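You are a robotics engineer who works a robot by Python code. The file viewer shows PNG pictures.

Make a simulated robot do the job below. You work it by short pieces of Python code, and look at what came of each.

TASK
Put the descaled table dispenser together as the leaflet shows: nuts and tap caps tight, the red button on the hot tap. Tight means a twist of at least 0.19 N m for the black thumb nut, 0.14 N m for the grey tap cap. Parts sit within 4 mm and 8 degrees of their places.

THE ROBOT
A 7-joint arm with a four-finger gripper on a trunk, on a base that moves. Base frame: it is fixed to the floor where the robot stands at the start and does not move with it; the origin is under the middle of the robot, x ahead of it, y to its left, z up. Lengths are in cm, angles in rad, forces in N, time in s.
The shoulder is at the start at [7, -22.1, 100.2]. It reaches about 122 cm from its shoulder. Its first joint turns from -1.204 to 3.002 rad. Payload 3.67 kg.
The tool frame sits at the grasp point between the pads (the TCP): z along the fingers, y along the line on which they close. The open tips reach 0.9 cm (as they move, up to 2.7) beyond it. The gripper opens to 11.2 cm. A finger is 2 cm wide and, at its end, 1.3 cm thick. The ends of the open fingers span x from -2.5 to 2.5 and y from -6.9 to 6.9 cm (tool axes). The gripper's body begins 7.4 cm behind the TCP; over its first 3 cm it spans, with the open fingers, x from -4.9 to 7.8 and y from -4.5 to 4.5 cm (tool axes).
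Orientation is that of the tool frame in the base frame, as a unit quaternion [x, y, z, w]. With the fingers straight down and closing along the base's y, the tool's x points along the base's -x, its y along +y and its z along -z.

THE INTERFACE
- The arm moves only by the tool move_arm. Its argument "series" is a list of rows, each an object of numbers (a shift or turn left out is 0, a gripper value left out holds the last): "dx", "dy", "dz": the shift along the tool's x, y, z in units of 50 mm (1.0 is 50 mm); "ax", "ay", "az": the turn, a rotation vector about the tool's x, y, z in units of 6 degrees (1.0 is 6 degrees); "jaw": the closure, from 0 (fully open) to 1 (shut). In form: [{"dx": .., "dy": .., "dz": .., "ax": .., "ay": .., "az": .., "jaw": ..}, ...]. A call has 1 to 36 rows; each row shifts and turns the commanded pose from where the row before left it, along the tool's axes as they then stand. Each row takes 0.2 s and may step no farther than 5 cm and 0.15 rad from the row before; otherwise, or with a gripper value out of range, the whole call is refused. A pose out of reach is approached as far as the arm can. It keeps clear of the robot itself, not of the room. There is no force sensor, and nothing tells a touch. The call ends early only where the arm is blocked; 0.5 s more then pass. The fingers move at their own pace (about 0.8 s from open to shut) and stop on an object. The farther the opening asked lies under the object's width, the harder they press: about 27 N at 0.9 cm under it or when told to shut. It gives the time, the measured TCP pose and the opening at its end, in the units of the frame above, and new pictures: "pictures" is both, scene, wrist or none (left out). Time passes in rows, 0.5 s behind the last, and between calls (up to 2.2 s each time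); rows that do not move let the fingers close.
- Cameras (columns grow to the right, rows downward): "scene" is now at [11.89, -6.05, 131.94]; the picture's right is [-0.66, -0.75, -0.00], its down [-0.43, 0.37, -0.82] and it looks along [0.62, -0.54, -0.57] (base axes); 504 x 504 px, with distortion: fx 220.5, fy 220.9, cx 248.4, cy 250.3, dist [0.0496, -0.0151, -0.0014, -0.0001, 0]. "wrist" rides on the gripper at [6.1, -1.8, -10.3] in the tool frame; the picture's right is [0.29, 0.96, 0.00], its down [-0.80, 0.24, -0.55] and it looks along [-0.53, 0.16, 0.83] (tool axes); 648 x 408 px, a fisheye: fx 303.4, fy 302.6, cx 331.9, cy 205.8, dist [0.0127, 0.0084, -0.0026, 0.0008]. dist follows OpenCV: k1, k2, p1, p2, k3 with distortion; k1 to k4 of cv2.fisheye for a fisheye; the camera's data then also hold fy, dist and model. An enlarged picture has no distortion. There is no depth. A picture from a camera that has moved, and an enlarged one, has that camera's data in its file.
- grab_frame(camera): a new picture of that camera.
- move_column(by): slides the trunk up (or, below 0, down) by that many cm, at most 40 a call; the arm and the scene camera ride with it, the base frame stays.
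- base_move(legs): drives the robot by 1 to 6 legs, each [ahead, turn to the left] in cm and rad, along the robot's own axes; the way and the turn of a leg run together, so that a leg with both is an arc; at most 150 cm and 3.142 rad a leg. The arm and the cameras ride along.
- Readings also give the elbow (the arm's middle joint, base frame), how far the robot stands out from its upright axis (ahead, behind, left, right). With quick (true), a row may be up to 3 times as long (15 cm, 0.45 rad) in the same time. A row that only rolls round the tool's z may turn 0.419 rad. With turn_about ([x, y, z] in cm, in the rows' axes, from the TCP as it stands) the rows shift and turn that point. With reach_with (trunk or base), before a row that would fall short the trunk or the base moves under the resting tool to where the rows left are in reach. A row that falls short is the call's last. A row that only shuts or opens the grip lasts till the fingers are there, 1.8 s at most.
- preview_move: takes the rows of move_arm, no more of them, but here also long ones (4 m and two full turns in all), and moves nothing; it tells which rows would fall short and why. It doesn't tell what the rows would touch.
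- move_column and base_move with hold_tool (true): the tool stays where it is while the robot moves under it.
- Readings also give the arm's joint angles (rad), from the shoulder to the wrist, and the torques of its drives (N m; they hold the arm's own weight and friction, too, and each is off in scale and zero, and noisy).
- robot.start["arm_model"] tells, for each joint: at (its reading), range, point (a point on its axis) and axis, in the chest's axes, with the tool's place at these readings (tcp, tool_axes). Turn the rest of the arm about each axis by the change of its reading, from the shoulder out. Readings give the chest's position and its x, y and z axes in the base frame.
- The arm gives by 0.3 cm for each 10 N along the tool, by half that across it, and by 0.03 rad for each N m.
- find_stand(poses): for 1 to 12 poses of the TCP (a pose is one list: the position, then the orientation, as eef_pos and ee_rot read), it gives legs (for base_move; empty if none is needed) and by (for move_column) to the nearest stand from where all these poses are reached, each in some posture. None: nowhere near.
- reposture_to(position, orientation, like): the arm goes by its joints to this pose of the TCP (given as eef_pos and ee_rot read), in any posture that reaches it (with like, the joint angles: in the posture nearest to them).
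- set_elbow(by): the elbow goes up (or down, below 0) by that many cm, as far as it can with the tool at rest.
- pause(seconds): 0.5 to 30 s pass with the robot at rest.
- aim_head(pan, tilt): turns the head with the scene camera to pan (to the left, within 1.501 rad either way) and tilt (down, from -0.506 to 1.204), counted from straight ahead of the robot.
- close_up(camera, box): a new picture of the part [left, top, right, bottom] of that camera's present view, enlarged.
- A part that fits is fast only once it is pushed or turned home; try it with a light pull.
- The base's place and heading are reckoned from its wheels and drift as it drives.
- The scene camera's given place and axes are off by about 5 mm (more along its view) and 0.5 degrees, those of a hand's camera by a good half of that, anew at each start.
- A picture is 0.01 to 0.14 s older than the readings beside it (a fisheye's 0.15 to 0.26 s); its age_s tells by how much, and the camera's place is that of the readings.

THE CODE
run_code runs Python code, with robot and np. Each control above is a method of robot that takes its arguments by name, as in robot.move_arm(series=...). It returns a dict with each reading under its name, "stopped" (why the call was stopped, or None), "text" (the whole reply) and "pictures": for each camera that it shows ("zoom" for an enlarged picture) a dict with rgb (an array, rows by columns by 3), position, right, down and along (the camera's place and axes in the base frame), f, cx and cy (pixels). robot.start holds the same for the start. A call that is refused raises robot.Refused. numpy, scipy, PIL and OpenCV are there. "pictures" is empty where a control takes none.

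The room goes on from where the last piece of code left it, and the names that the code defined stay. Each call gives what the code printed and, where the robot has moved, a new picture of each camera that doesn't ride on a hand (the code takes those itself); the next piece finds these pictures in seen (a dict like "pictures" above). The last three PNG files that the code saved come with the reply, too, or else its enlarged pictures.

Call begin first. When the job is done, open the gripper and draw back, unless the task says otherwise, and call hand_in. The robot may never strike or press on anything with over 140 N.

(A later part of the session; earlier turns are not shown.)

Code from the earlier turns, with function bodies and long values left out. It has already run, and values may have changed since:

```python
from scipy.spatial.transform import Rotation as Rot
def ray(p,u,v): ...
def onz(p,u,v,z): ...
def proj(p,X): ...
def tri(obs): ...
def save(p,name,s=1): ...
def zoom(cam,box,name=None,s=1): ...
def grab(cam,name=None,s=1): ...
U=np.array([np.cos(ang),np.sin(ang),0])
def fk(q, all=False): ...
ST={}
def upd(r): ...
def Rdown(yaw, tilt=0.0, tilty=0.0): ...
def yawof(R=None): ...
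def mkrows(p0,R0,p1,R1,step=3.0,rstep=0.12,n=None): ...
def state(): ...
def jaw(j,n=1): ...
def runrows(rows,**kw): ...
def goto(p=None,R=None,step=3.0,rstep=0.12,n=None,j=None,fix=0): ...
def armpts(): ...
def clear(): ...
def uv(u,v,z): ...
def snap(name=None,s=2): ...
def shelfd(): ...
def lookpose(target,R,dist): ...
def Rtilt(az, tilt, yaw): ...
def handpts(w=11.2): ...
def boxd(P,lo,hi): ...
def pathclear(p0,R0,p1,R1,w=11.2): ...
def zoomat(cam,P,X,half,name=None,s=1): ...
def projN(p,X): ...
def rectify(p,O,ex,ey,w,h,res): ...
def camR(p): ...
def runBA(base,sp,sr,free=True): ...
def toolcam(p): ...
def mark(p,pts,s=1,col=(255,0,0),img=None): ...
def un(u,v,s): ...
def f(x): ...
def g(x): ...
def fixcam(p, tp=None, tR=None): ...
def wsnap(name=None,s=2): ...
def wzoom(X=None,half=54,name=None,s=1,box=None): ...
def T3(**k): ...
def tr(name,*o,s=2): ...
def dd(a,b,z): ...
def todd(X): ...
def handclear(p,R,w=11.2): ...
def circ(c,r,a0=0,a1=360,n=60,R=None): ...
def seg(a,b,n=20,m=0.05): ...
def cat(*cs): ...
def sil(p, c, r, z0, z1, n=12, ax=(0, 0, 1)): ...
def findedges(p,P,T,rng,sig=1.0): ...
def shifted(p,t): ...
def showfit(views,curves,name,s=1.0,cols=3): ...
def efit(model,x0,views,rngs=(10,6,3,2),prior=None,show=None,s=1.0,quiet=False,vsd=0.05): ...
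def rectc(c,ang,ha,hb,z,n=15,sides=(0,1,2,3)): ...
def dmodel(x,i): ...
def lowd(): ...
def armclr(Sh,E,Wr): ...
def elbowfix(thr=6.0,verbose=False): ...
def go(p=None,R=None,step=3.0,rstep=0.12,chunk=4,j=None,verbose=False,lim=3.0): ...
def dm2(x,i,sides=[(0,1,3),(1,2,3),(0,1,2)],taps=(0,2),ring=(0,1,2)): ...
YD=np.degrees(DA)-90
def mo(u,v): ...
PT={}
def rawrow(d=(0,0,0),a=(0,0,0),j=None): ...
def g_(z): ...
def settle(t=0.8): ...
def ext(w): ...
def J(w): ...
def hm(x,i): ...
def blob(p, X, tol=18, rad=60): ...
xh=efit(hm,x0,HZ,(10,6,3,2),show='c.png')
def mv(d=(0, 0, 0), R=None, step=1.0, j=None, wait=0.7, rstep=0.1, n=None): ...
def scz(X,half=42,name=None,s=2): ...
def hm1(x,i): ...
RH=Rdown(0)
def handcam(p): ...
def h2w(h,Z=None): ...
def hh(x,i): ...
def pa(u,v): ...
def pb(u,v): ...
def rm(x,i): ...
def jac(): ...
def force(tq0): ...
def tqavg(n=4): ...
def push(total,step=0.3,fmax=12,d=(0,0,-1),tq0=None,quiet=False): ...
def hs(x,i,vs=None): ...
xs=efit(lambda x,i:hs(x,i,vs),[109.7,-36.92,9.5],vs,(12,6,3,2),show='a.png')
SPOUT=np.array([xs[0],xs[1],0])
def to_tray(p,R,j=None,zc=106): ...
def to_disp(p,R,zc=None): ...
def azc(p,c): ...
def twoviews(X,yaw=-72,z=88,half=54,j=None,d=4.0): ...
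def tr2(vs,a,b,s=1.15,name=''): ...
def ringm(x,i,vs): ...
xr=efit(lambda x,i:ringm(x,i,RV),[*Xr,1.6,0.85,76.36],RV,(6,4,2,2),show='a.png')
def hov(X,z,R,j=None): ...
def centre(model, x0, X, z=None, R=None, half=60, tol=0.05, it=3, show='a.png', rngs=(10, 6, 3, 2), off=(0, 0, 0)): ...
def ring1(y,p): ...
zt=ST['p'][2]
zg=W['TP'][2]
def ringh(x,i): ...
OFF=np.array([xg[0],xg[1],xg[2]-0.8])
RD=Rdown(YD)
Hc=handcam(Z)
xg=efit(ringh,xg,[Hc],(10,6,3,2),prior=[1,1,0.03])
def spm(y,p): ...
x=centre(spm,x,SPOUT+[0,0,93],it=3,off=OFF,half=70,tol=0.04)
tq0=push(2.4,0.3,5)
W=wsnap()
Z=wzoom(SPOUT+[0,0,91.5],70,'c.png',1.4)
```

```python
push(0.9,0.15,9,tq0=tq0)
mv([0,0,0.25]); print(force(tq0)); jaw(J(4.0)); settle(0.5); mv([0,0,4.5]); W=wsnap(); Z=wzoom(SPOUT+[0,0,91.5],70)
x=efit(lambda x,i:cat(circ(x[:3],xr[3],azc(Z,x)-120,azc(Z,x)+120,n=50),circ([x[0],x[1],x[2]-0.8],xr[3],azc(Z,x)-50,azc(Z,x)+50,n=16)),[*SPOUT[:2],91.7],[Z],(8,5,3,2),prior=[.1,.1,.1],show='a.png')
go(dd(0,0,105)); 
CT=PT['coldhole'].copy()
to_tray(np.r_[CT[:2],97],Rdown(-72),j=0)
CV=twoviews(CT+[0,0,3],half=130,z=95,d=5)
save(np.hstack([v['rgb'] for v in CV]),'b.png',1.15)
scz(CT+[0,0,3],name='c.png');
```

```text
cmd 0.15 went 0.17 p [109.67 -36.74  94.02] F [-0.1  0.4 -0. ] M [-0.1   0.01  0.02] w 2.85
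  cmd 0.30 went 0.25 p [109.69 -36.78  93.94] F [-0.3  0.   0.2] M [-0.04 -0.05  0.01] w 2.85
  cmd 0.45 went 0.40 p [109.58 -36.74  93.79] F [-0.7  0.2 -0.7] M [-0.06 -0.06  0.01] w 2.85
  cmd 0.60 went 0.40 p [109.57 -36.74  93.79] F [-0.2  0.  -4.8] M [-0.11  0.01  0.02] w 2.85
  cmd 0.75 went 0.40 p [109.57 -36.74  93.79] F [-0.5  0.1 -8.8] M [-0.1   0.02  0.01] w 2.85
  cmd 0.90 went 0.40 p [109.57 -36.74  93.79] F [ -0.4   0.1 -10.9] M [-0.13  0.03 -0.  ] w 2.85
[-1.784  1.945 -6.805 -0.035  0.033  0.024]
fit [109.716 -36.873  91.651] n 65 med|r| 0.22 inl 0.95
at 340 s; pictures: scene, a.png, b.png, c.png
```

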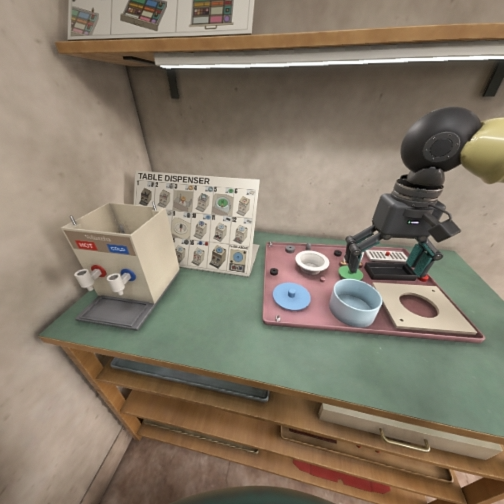

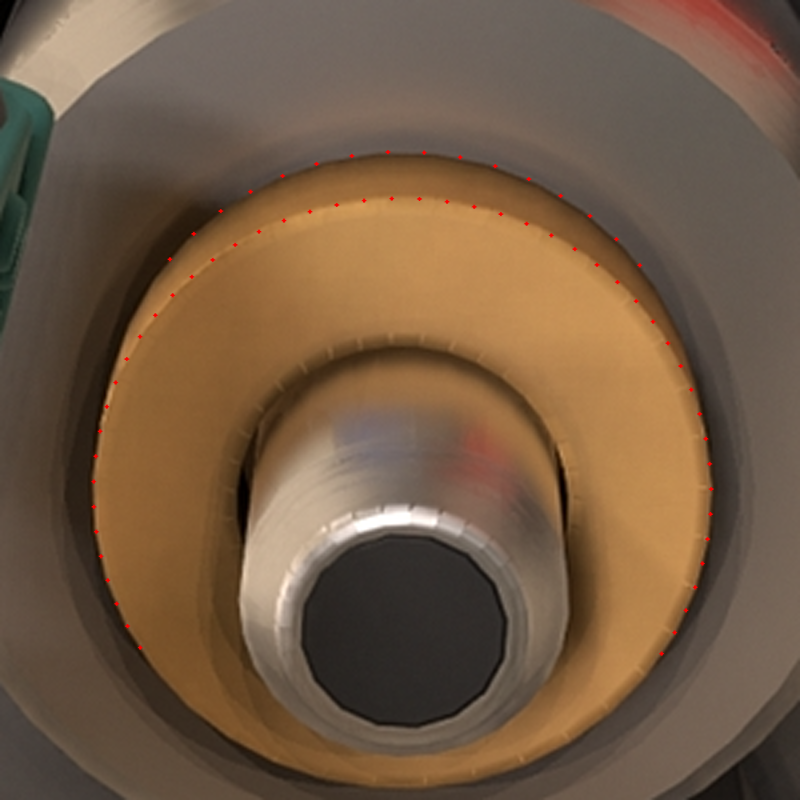

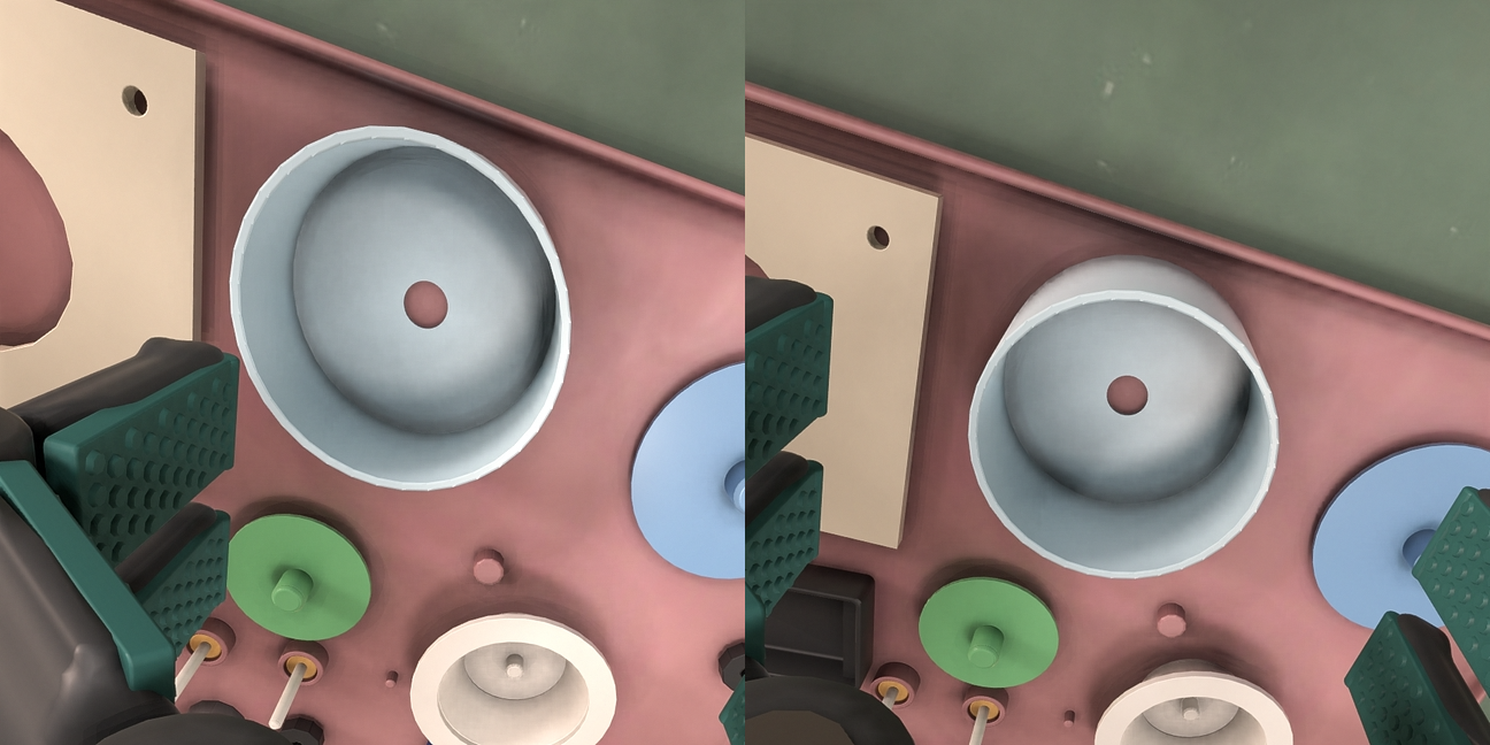

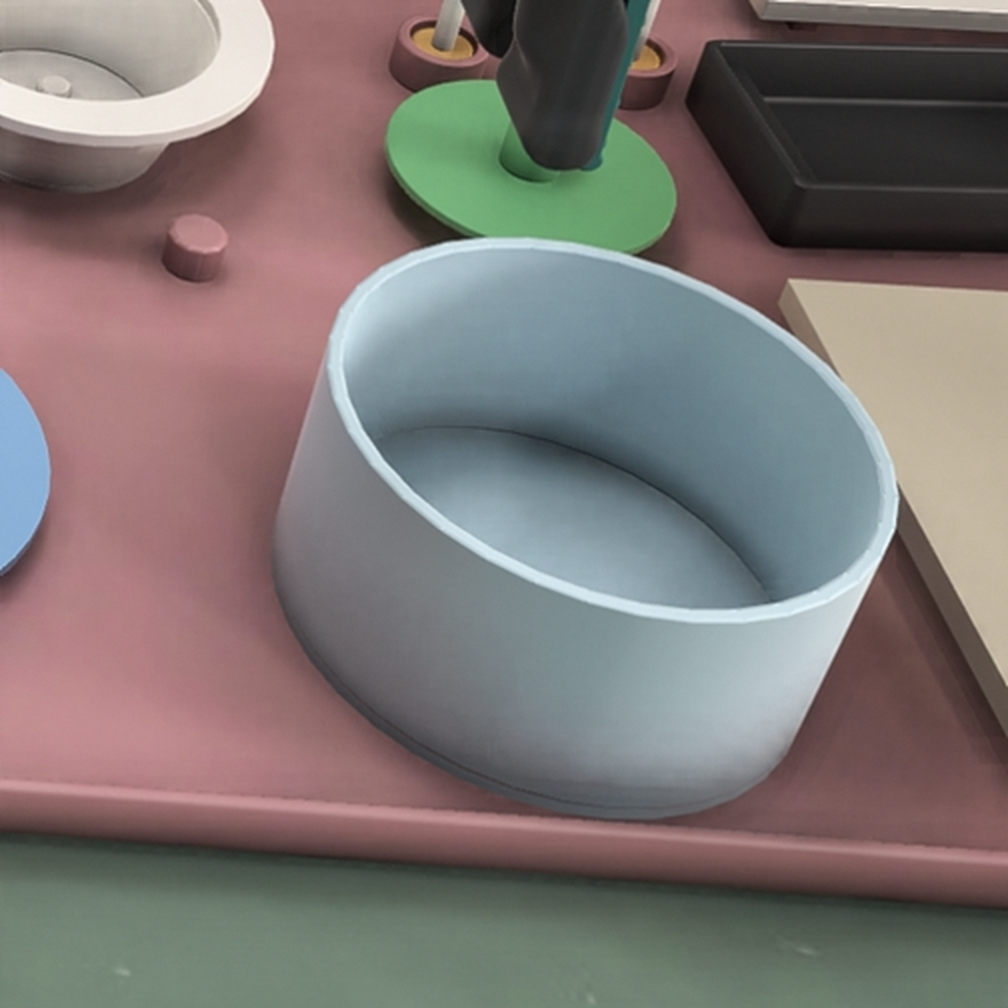

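```python
Xh=tr2(CV,(426,304),(1127,395),name='hole'); Xt=tr2(CV,(400,308),(1124,434),name='rim')
print(np.linalg.norm(onz(CV[1],*un(969-745,436,1.15),Xt[2])-onz(CV[1],*un(1279-745,436,1.15),Xt[2]))/2)
def cm(x,i,vs):
    az=azc(vs[i],x); return cat(circ(x[:3],x[3],n=60),circ(x[:3],x[4],n=60),circ([x[0],x[1],x[5]],x[6],n=24))
xc=efit(lambda x,i:cm(x,i,CV),[Xh[0],Xh[1],82.3,5.6,5.3,76.7,0.92],CV,(6,4,2,2),show='a.png')
```

```text
hole [ 51.343 -51.454  76.659] [0.004 0.004]
rim [ 50.918 -50.789  82.63 ] [0.008 0.008]
5.357813798436754
fit [ 51.341 -51.474  82.335   5.466   5.466  76.686   0.865] n 288 med|r| 0.16 inl 0.99 vshift 0.015
at 340 s; pictures: a.png
```

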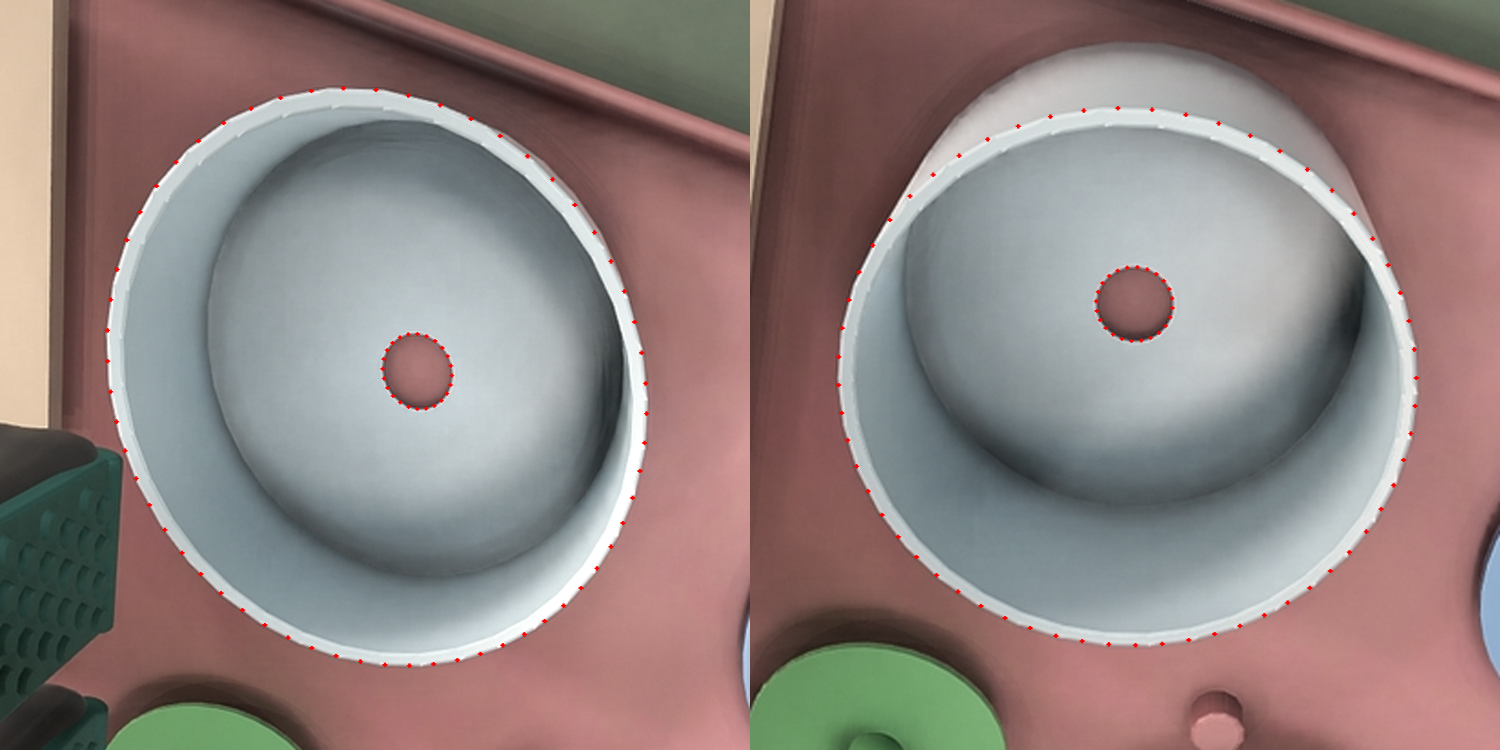

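```python
xc[4]=5.17; Rc=Rdown(-72); CO=np.array([0,-5.0,0])
p=np.r_[xc[:2],0]-Rc@RH.T@CO
hov(p,88,Rc,j=J(2.6)); settle()
def cm1(y,p): 
    az=azc(p,y); return cat(circ([y[0],y[1],xc[2]],xc[3],az-40,az+170,n=60),circ([y[0],y[1],xc[5]],xc[6],n=24))
x=centre(cm1,xc,np.r_[xc[:2],80],off=CO,half=130,it=1,R=Rc,tol=0.1)
tq0=tqavg(2); mv([0,0,82.7-ST['Z']['TP'][2]]); print(force(tq0))
x=centre(cm1,x,np.r_[xc[:2],80],off=CO,half=150,it=1,tol=0.1); save(ST['W'],'b.png',2)
```

```text
fit [ 51.397 -51.498] n 84 med|r| 0.22 inl 0.96 
   err [-0.017 -0.067  0.   ] TP [ 56.167 -49.879  87.968] tilt [2.425 3.348]
[-1.224  1.648 -0.358 -0.315 -0.25   0.017]
fit [ 51.356 -51.367] n 84 med|r| 0.28 inl 0.94 
   err [ 0.022 -0.083  0.   ] TP [ 56.088 -49.736  82.73 ] tilt [1.501 3.159]
at 345 s; pictures: scene, a.png, b.png
```

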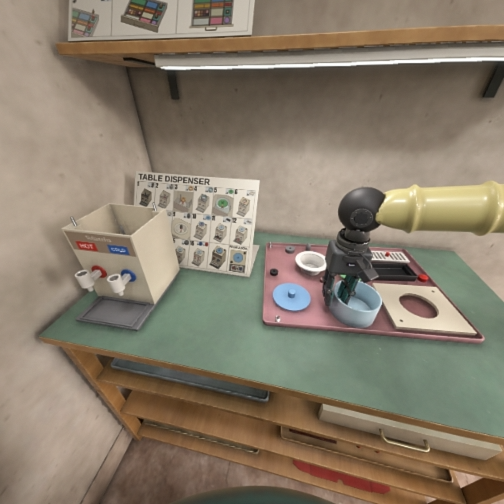

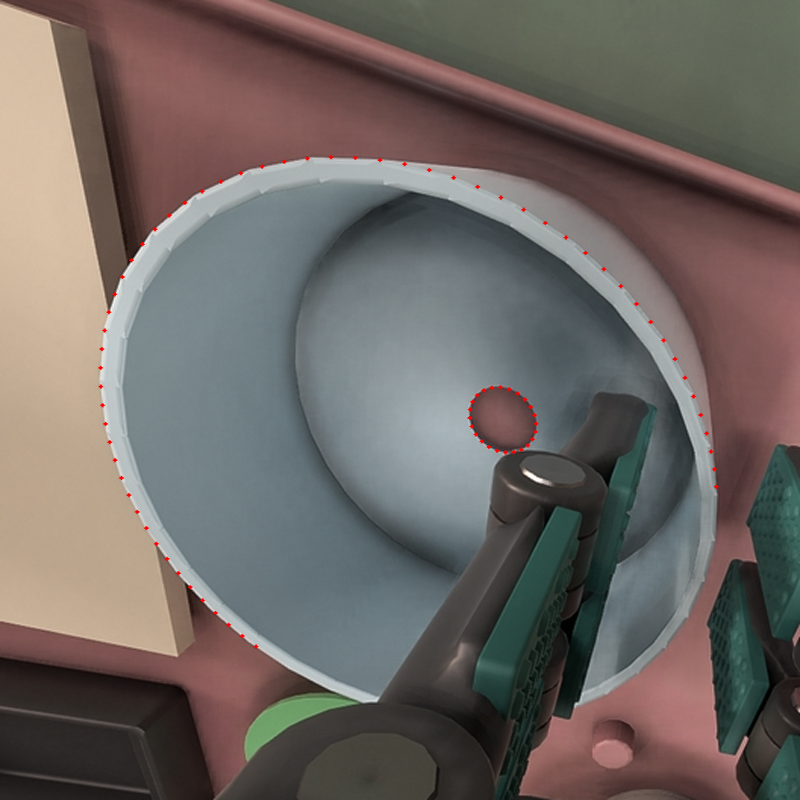

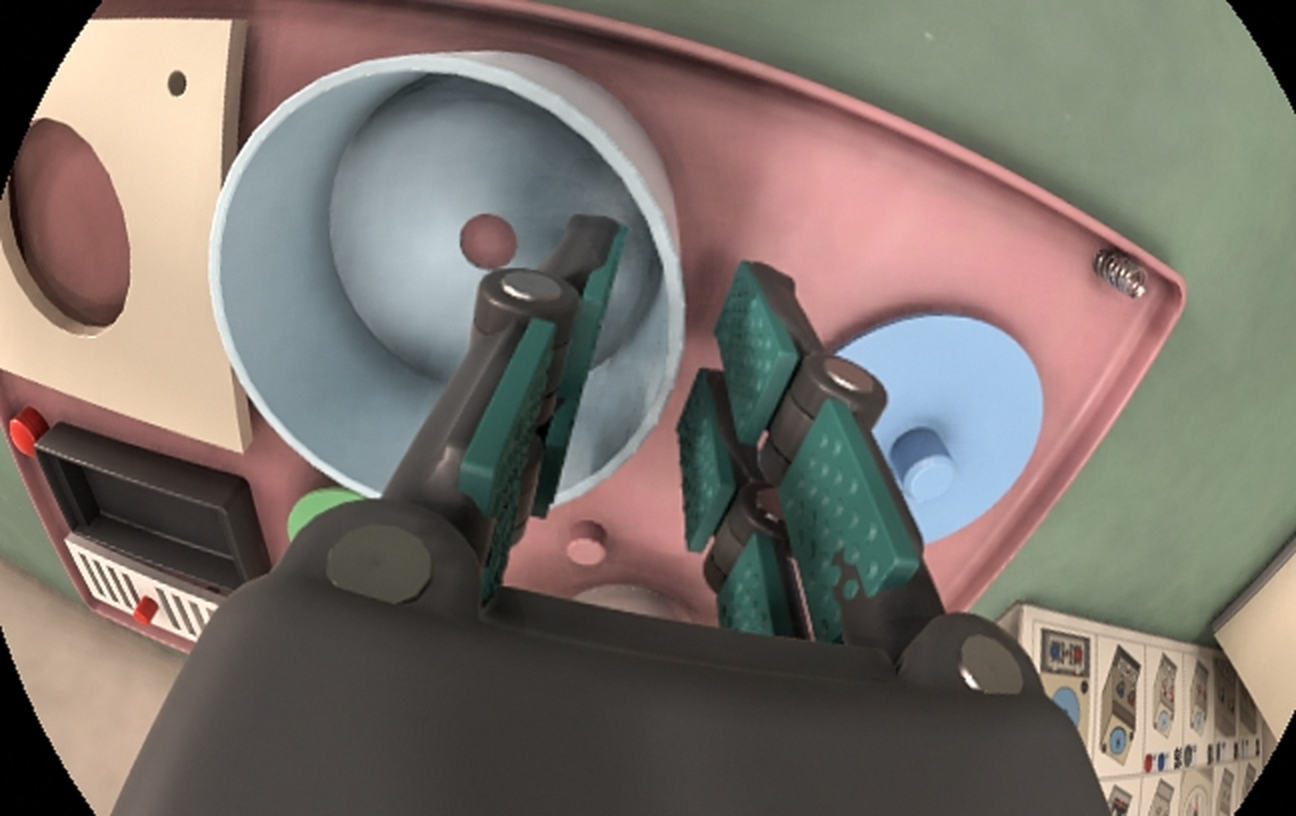

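```python
jaw(J(1.3)); jaw(1); settle(); print(ST['w']); W=wsnap(); zg=W['TP'][2]
mv([0,0,4]); print(ST['w']); W=wsnap('b.png'); Z=wzoom(h2w([0,-5,-3]),150); Hc=handcam(Z)
def ch(x,i):
    R=Rot.from_rotvec([x[3]/10,x[4]/10,0]).as_matrix(); c=np.array(x[:3]); az=azc(Hc,c)
    return cat(circ(c,xc[3],az-60,az+150,n=80,R=R),circ(c+R[:,2]*(xc[5]-xc[2]),xc[6],az-100,az+130,n=24,R=R))
xg=efit(ch,[0,-5,xc[2]-zg,0,0],[Hc],(10,6,3,2),prior=[1,1,.1,1,1],show='a.png'); print('tilt deg',np.degrees(xg[3:]/10))
```

```text
0.84
0.84
fit [ 0.079 -4.944 -0.357  0.031 -0.004] n 103 med|r| 0.24 inl 0.96 
tilt deg [ 0.176 -0.024]
at 349 s; pictures: scene, b.png, a.png
```

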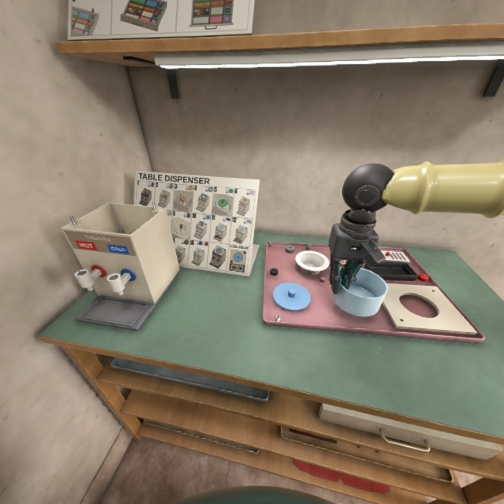

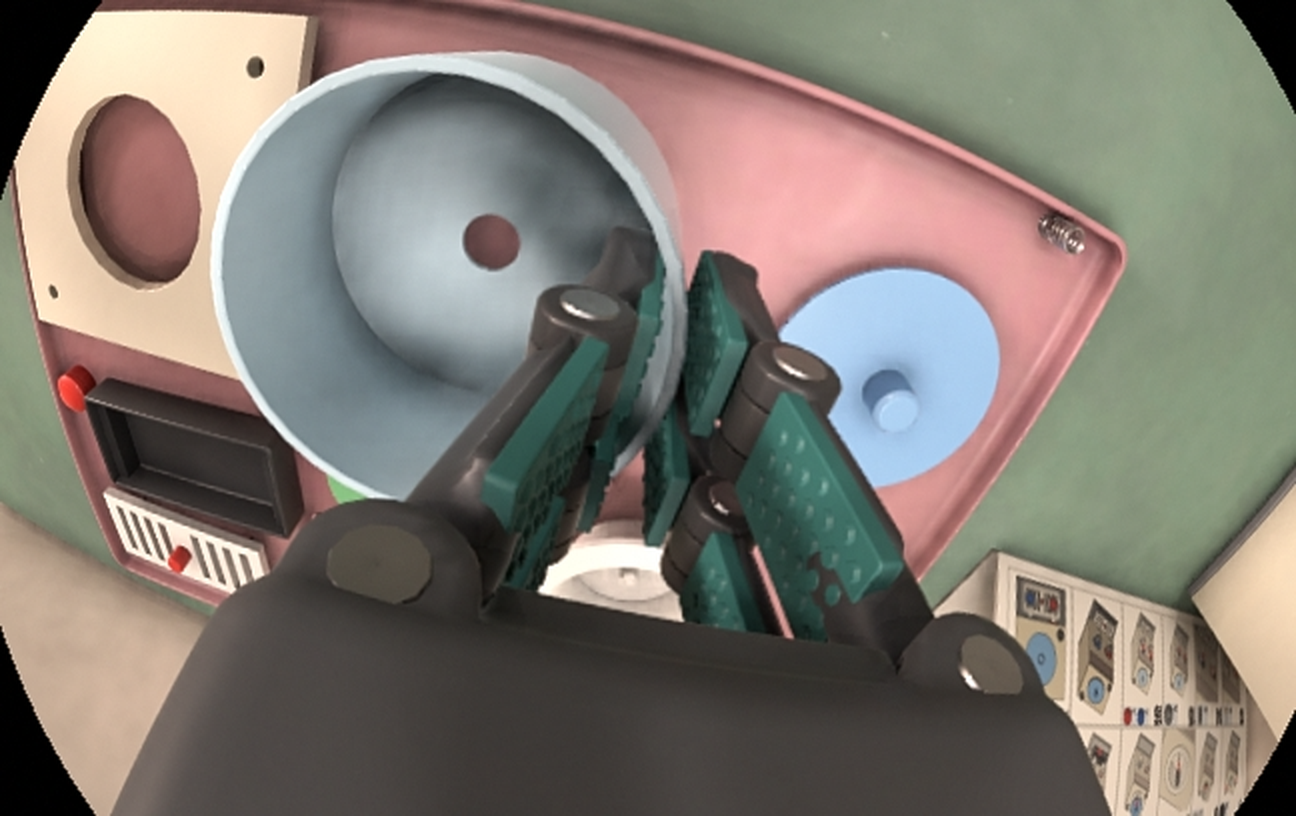

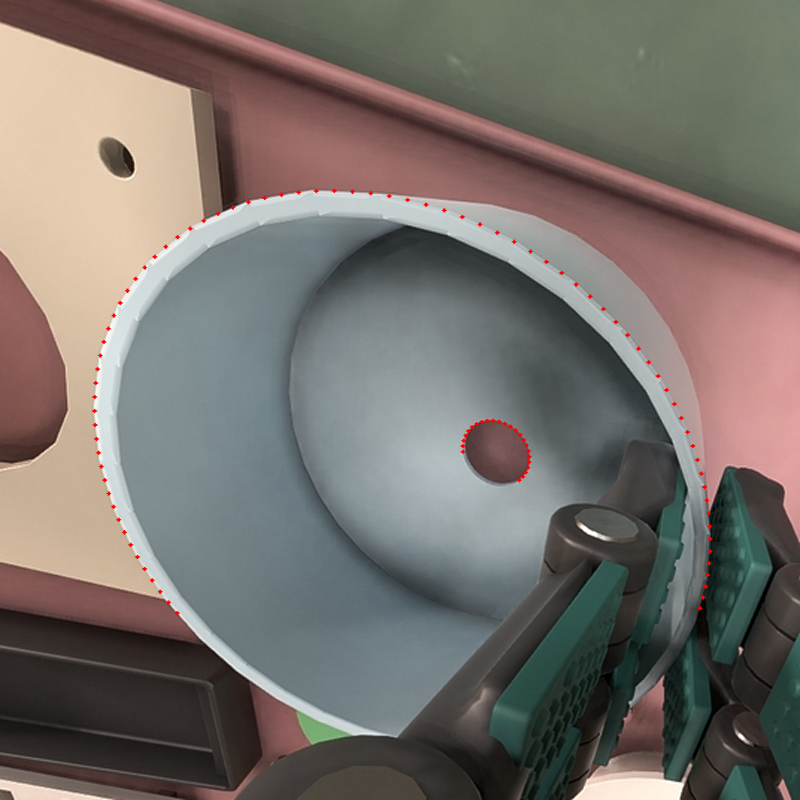

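```python
OFF=np.array([xg[0],xg[1]+0.018,xg[2]-5.95])
def place(X,R,off): return np.array(X,float)-R@RH.T@np.array(off)
go(ST['p']+[0,0,10]); 
go(uv(78,-54,108.5),RD); print(go(place(SPOUT+[0,0,102.2],RD,OFF),RD)); settle(); state()
W=wsnap('b.png'); Z=wzoom(h2w([0,-5,-3]),150); Hc=handcam(Z)
xg=efit(ch,xg,[Hc],(10,6,3,2),prior=[1,1,.1,1,1]); print(h2w(OFF,Z))
tq0=tqavg(2)
go(place(SPOUT+[0,0,97],RD,OFF),RD,step=1.5); print(force(tq0)); go(place(SPOUT+[0,0,94.8],RD,OFF),RD,step=1); settle(); print(force(tq0))
W=wsnap('b.png'); Z=wzoom(h2w(OFF),45,'a.png'); print(h2w(OFF,Z))
```

```text
10.246625185880035
t 358.0 p [114.48 -36.19 108.68] yaw -77.18 zaxis [ 0.001  0.002 -1.   ] w 0.84 
  q [ 2.346 -0.175  1.187  1.031 -0.663 -1.597  1.344] tq [ 41.09  18.7    9.76 -15.16   0.09   0.23  -0.26] elbow [66.61, -33.6, 126.48] chest [53.66, 9.59, 92.2]
fit [ 0.081 -4.965 -0.382  0.056 -0.003] n 103 med|r| 0.28 inl 0.90 
[109.731 -37.256 102.307]
[-0.22   0.644  1.606 -0.074  0.015  0.054]
[ 0.694  1.144  0.747 -0.216  0.069  0.01 ]
[109.888 -36.84   94.632]
at 362 s; pictures: scene, b.png, a.png
```

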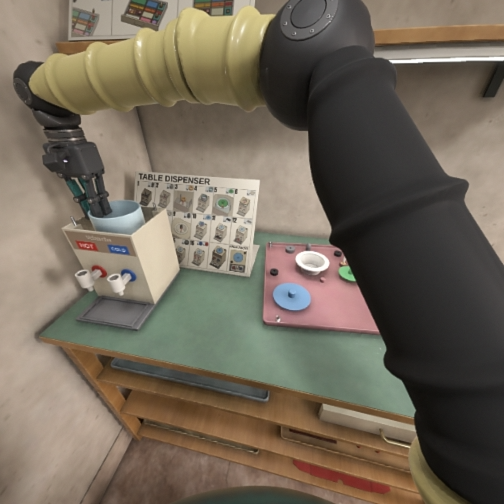

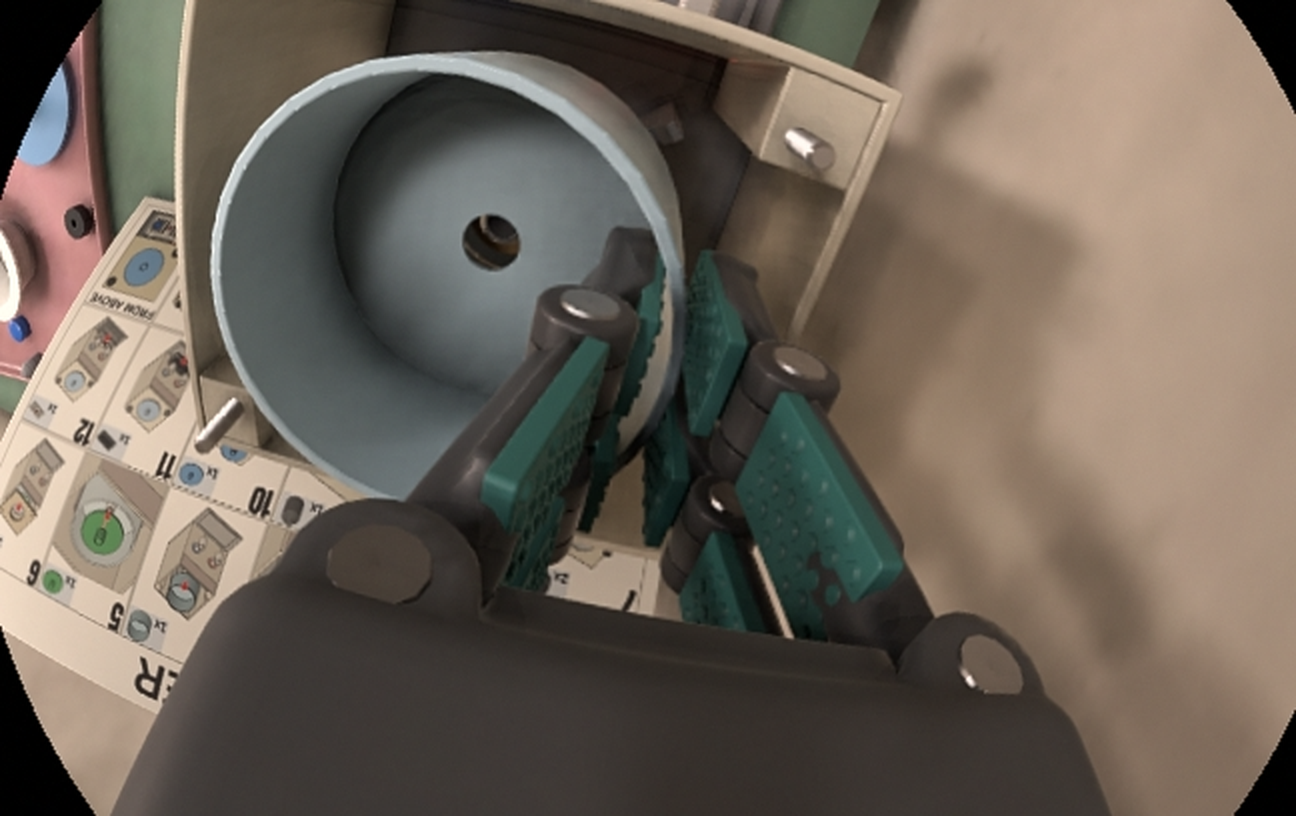

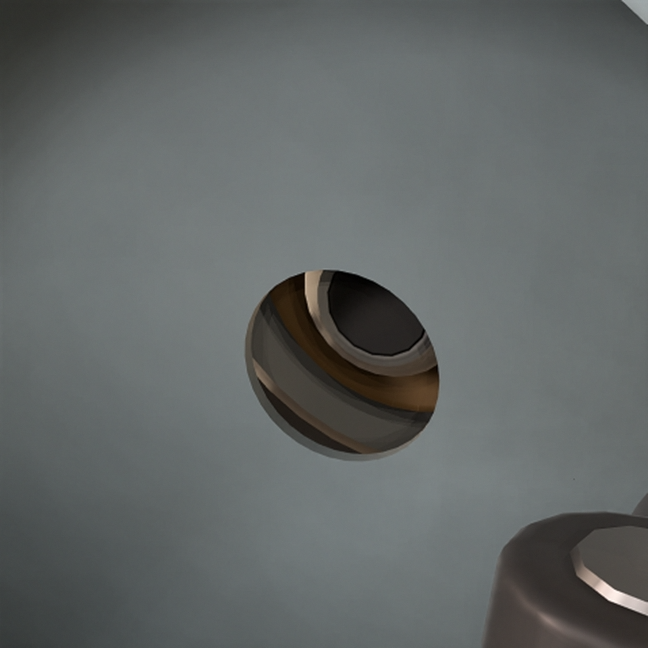

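```python
OFF=np.array([xg[0],xg[1]+0.033,xg[2]-5.95])
def spm2(y,p):
    az=azc(p,y); return circ([y[0],y[1],xh[2]+xs[2]],xh[3],az+100,az+260,n=24)
x=centre(spm2,SPOUT,h2w(OFF),it=1,off=OFF,half=45,rngs=(20,10,5,3),tol=0.06)
tq0=push(1.0,0.33,3)
x=centre(spm2,x,h2w(OFF),it=1,off=OFF,half=45,rngs=(20,10,5,3),tol=0.07); save(ST['Z'],'b.png')
push(2.4,0.3,7,tq0=tq0)
W=wsnap('c.png'); print(h2w(OFF,W))
```

```text
fit [109.631 -36.861] n 22 med|r| 0.69 inl 0.55 
   err [-0.251 -0.018  0.   ] TP [114.647 -35.647 100.955] tilt [2.54  2.764]
fit [109.728 -36.868] n 23 med|r| 0.16 inl 1.00 
   err [0.224 0.102 0.   ] TP [114.318 -35.747 100.972] tilt [-5.105 -1.803]
  cmd 0.25 went 0.36 p [114.26 -35.65 100.69] F [-0.3  0.1  0. ] M [-0.04 -0.04 -0.01] w 0.84
  cmd 0.50 went 0.56 p [114.27 -35.76 100.49] F [-0.2  0.1  0.3] M [ 0.01 -0.04 -0.  ] w 0.84
  cmd 0.75 went 0.81 p [114.32 -35.78 100.24] F [-0.3  0.2  0.3] M [-0.05 -0.05 -0.02] w 0.84
  cmd 1.00 went 1.16 p [114.28 -35.71  99.89] F [0.1 0.6 0. ] M [-0.08  0.   -0.01] w 0.84
fit [109.629 -36.888] n 21 med|r| 0.72 inl 0.52 
   err [0.14  0.047 0.   ] TP [114.296 -35.711  99.859] tilt [-4.21  -1.605]
fit [109.56  -36.923] n 22 med|r| 0.74 inl 0.55 
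   err [-0.049 -0.051  0.   ] TP [114.423 -35.65   99.958] tilt [-5.121 -1.837]
  cmd 0.30 went 0.29 p [114.47 -35.71  99.61] F [-0.4  0.2  0.6] M [-0.02 -0.04 -0.03] w 0.84
  cmd 0.60 went 0.62 p [114.5  -35.79  99.28] F [-0.5  0.2  0.1] M [-0.05 -0.07  0.02] w 0.84
  cmd 0.90 went 0.91 p [114.33 -35.75  98.99] F [-0.5  0.1  0.3] M [-0.07 -0.1  -0.  ] w 0.84
  cmd 1.20 went 1.23 p [114.59 -35.7   98.67] F [-0.8  0.7  0.5] M [-0.06 -0.08 -0.01] w 0.84
  cmd 1.50 went 1.64 p [114.48 -35.82  98.26] F [-0.1  0.5  0.5] M [-0.08 -0.02 -0.02] w 0.84
  cmd 1.80 went 1.51 p [114.38 -35.65  98.39] F [-0.1  0.5  0.4] M [-0.1  -0.02 -0.01] w 0.84
  cmd 2.10 went 1.85 p [114.36 -35.61  98.05] F [-1.5  1.4 -2. ] M [-0.06  0.07 -0.03] w 0.84
  cmd 2.40 went 1.85 p [114.35 -35.61  98.05] F [-3.7  0.6 -7.7] M [-0.12  0.01 -0.04] w 0.84
[109.619 -36.855  91.638]
at 378 s; pictures: scene, a.png, b.png, c.png
```

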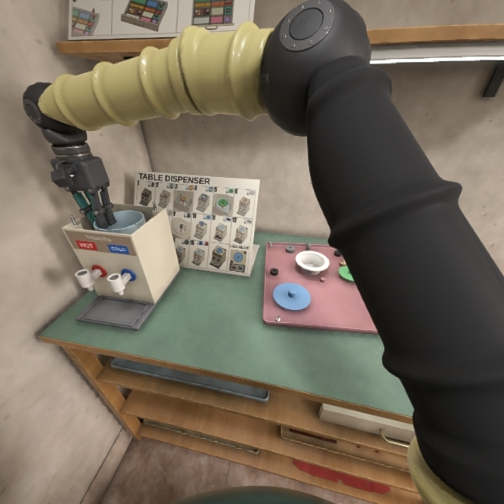

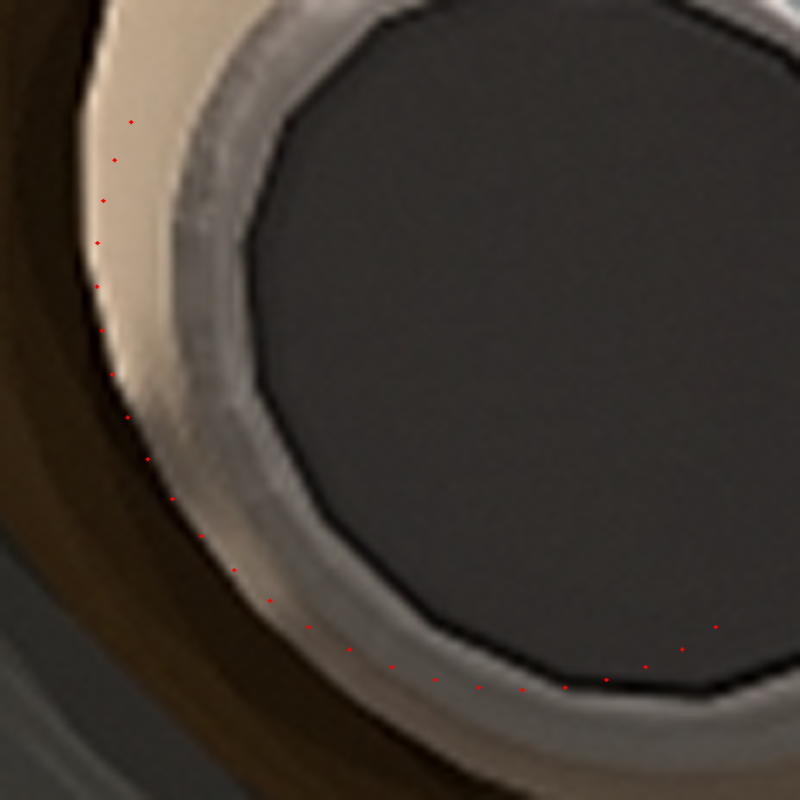

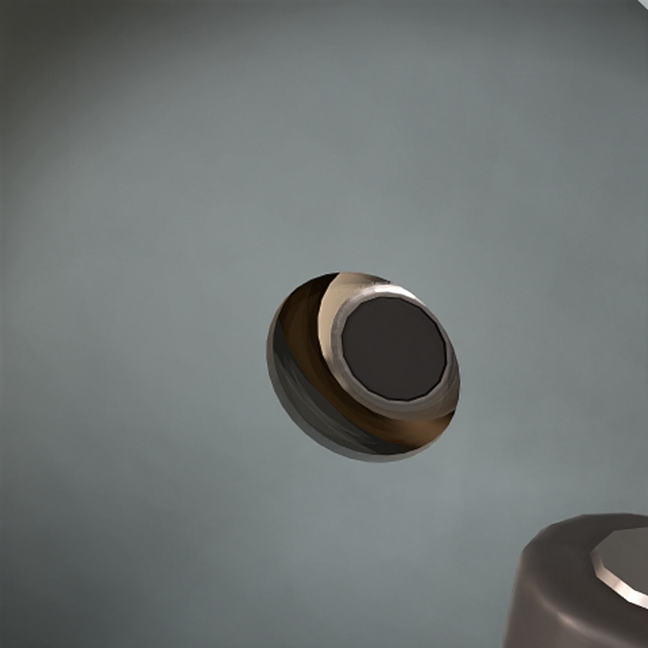

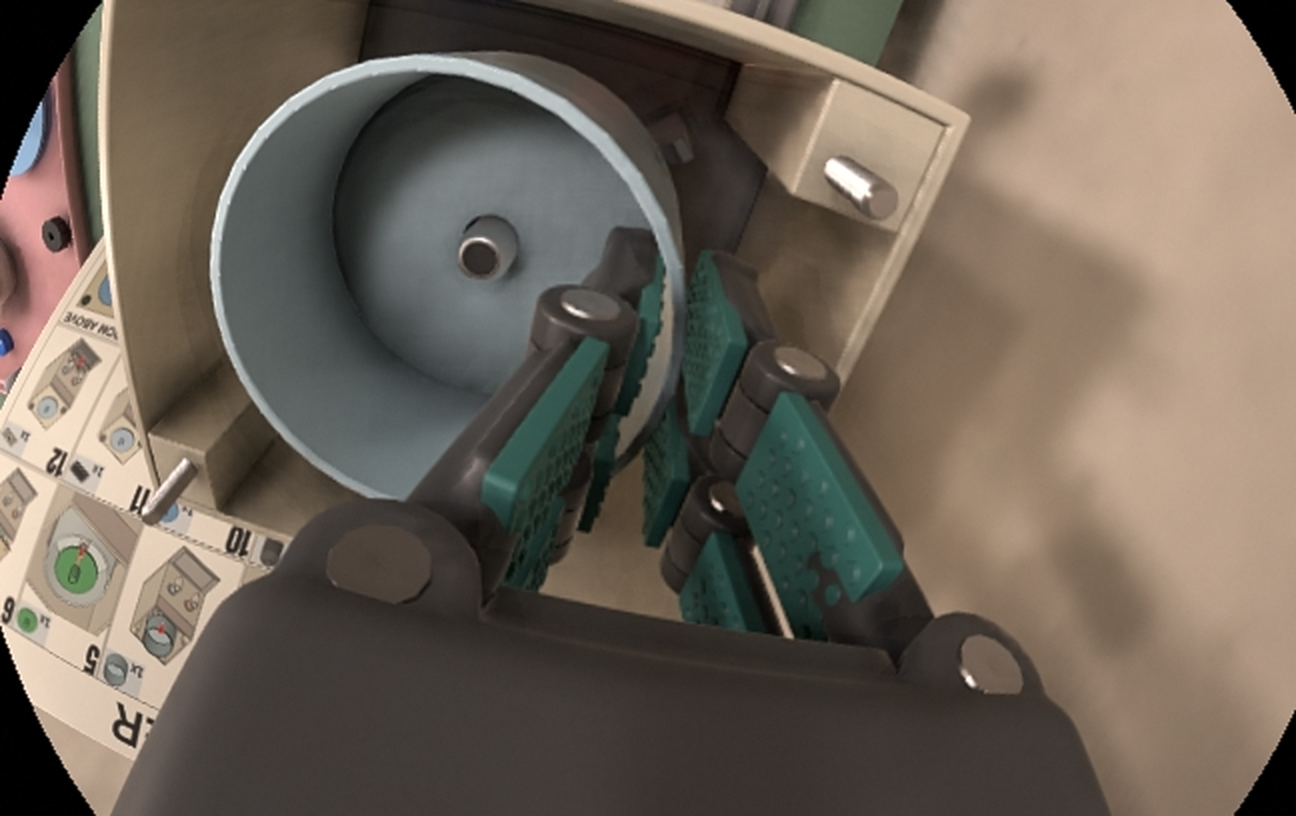

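```python
mv([0,0,0.2]); jaw(J(2.0)); settle(0.5); mv([0,0,5]); go(dd(0,-1,105),RD,j=J(7)); settle()
W=wsnap('b.png'); Z=wzoom(dd(0,0,95),130)
x=efit(lambda x,i:cat(circ(x[:3],xc[3],n=70),circ([x[3],x[4],93.27],xh[3],n=20)),[*SPOUT[:2],97.6,*SPOUT[:2]],[Z],(6,4,2,2)); print(todd(x[:3]),todd(np.r_[x[3:],0]))
SPOUT[:2]=(SPOUT[:2]+x[3:])/2
G=PT['green'].copy()
to_tray(np.r_[G[:2],92],Rdown(-72),j=0)
GV=twoviews(G-[0,0,1],half=75,z=89,d=5)
save(np.hstack([v['rgb'] for v in GV]),'a.png',1.15)
go(np.r_[G[:2],94]+3*U); scz(G-[0,0,1],name='c.png');
```

```text
fit [109.64  -36.927  97.613 109.673 -36.936] n 86 med|r| 0.22 inl 1.00 
[-0.119 -0.061 97.613] [-0.089 -0.077  0.   ]
at 397 s; pictures: scene, b.png, a.png, c.png
```

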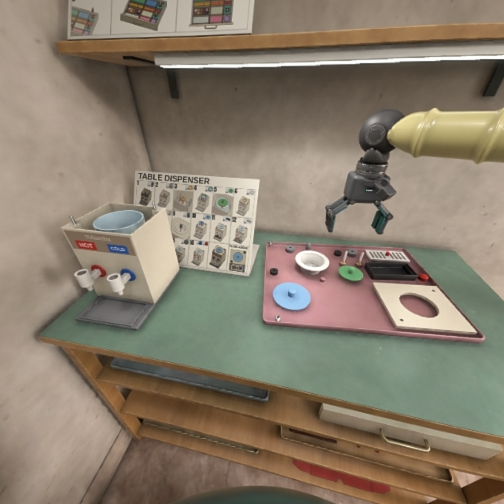

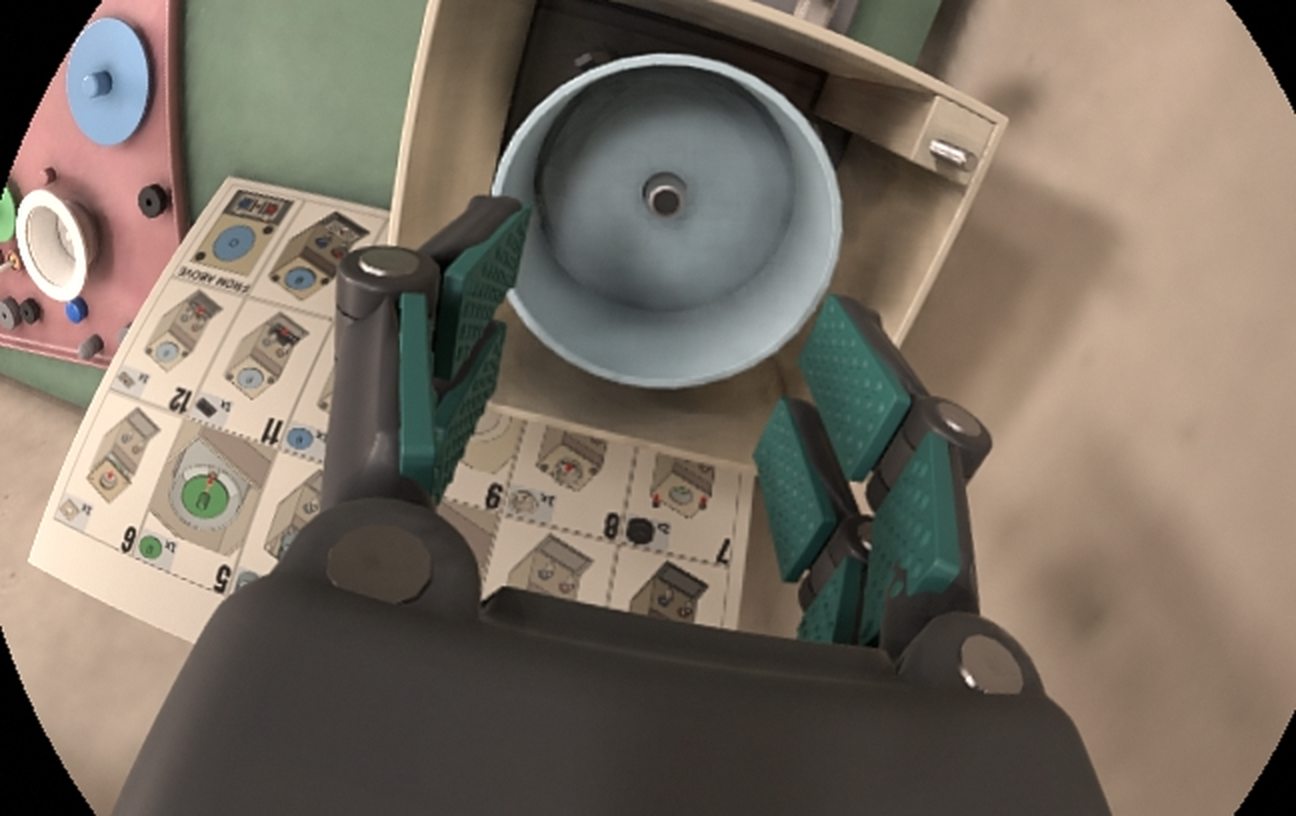

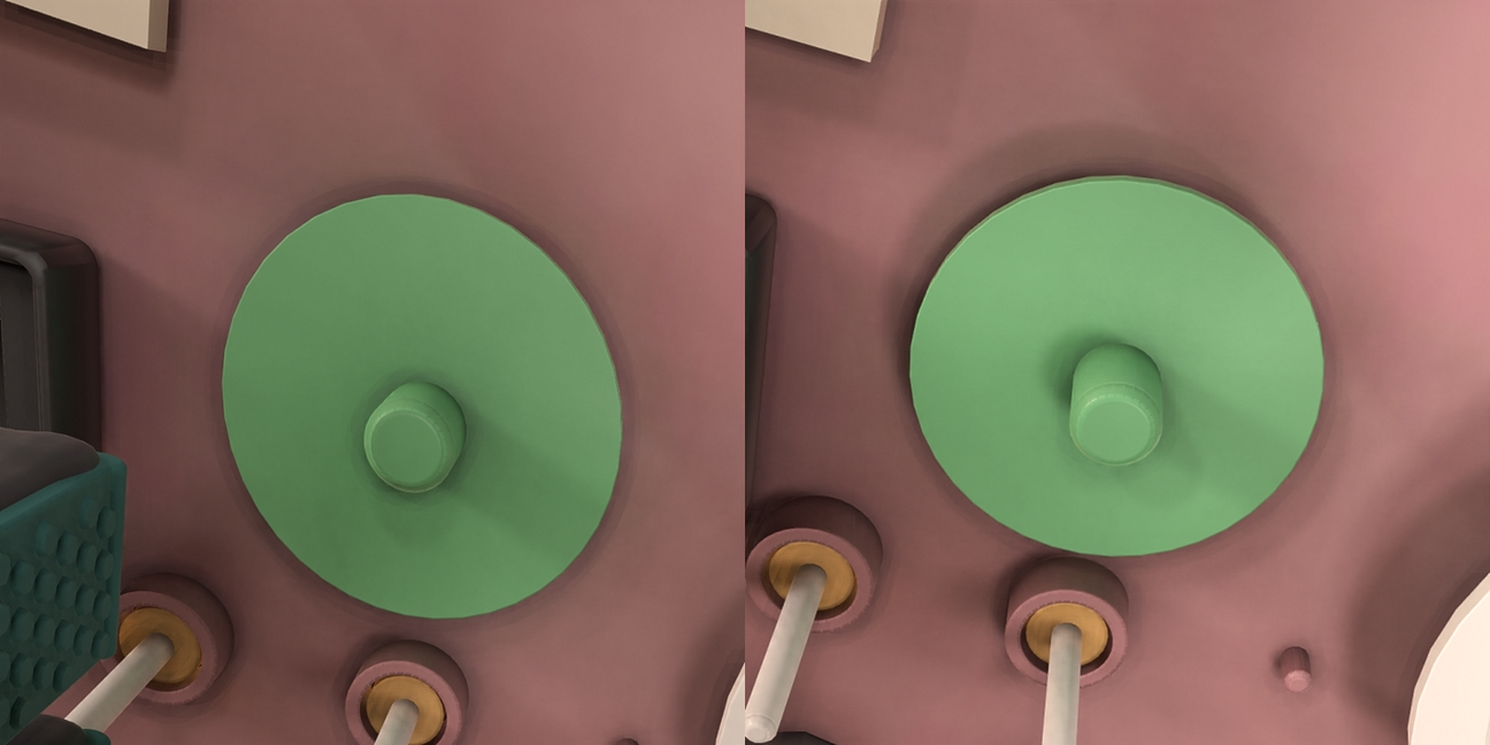

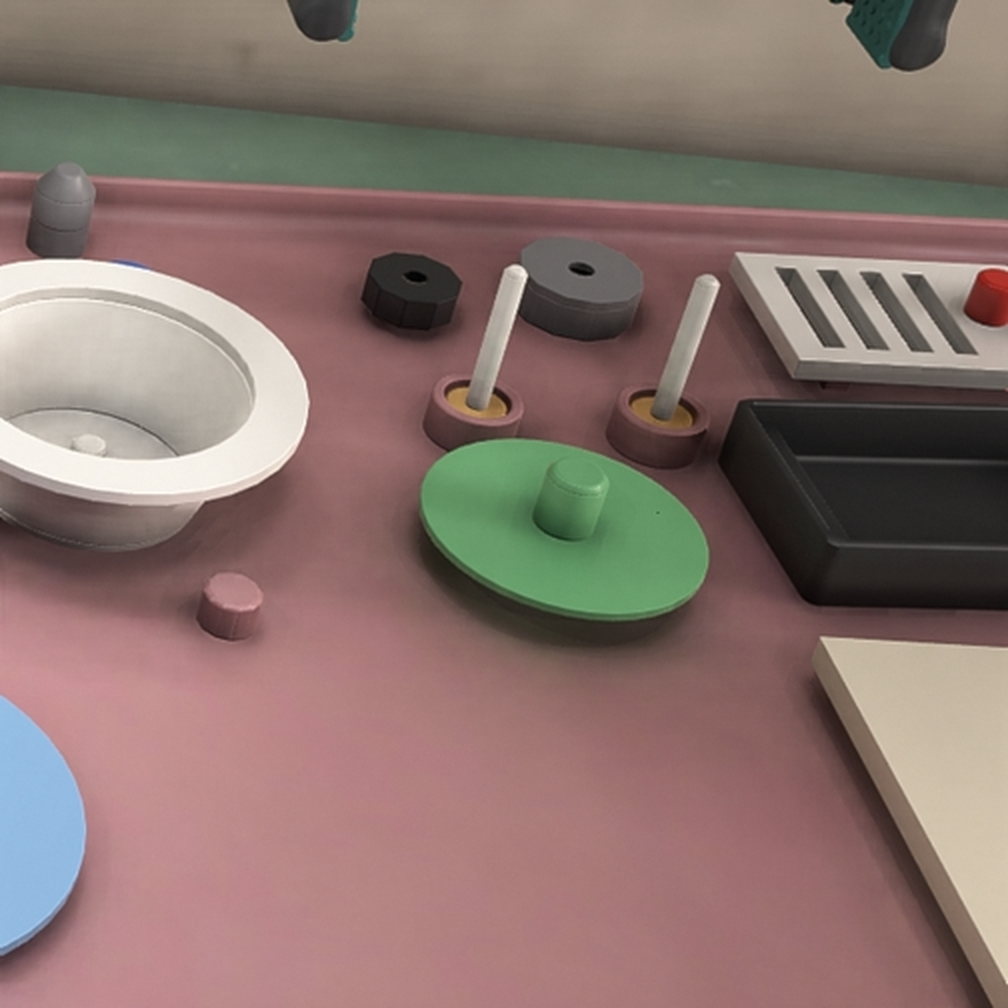

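```python
Xk=tr2(GV,(408,447),(1116,427),name='knob'); Xd=tr2(GV,(422,406),(1117,369),name='disc')
def gm(x,i,vs):
    az=azc(vs[i],x); return cat(circ(x[:3],x[3],az+60,az+300,n=60),circ([x[0],x[1],x[4]],x[5],az+100,az+260,n=20),circ(x[:3],x[5],az-70,az+70,n=16))
xb=efit(lambda x,i:gm(x,i,GV),[Xk[0],Xk[1],78.1,3.5,Xk[2]-0.1,0.72],GV,(8,4,2,2),show='a.png')
```

```text
knob [ 52.514 -65.517  79.419] [0.085 0.085]
disc [ 52.321 -65.201  78.035] [0.11 0.11]
fit [ 52.507 -65.498  77.896   3.494  79.425   0.747] n 188 med|r| 0.18 inl 0.99 vshift 0.089
at 397 s; pictures: a.png
```

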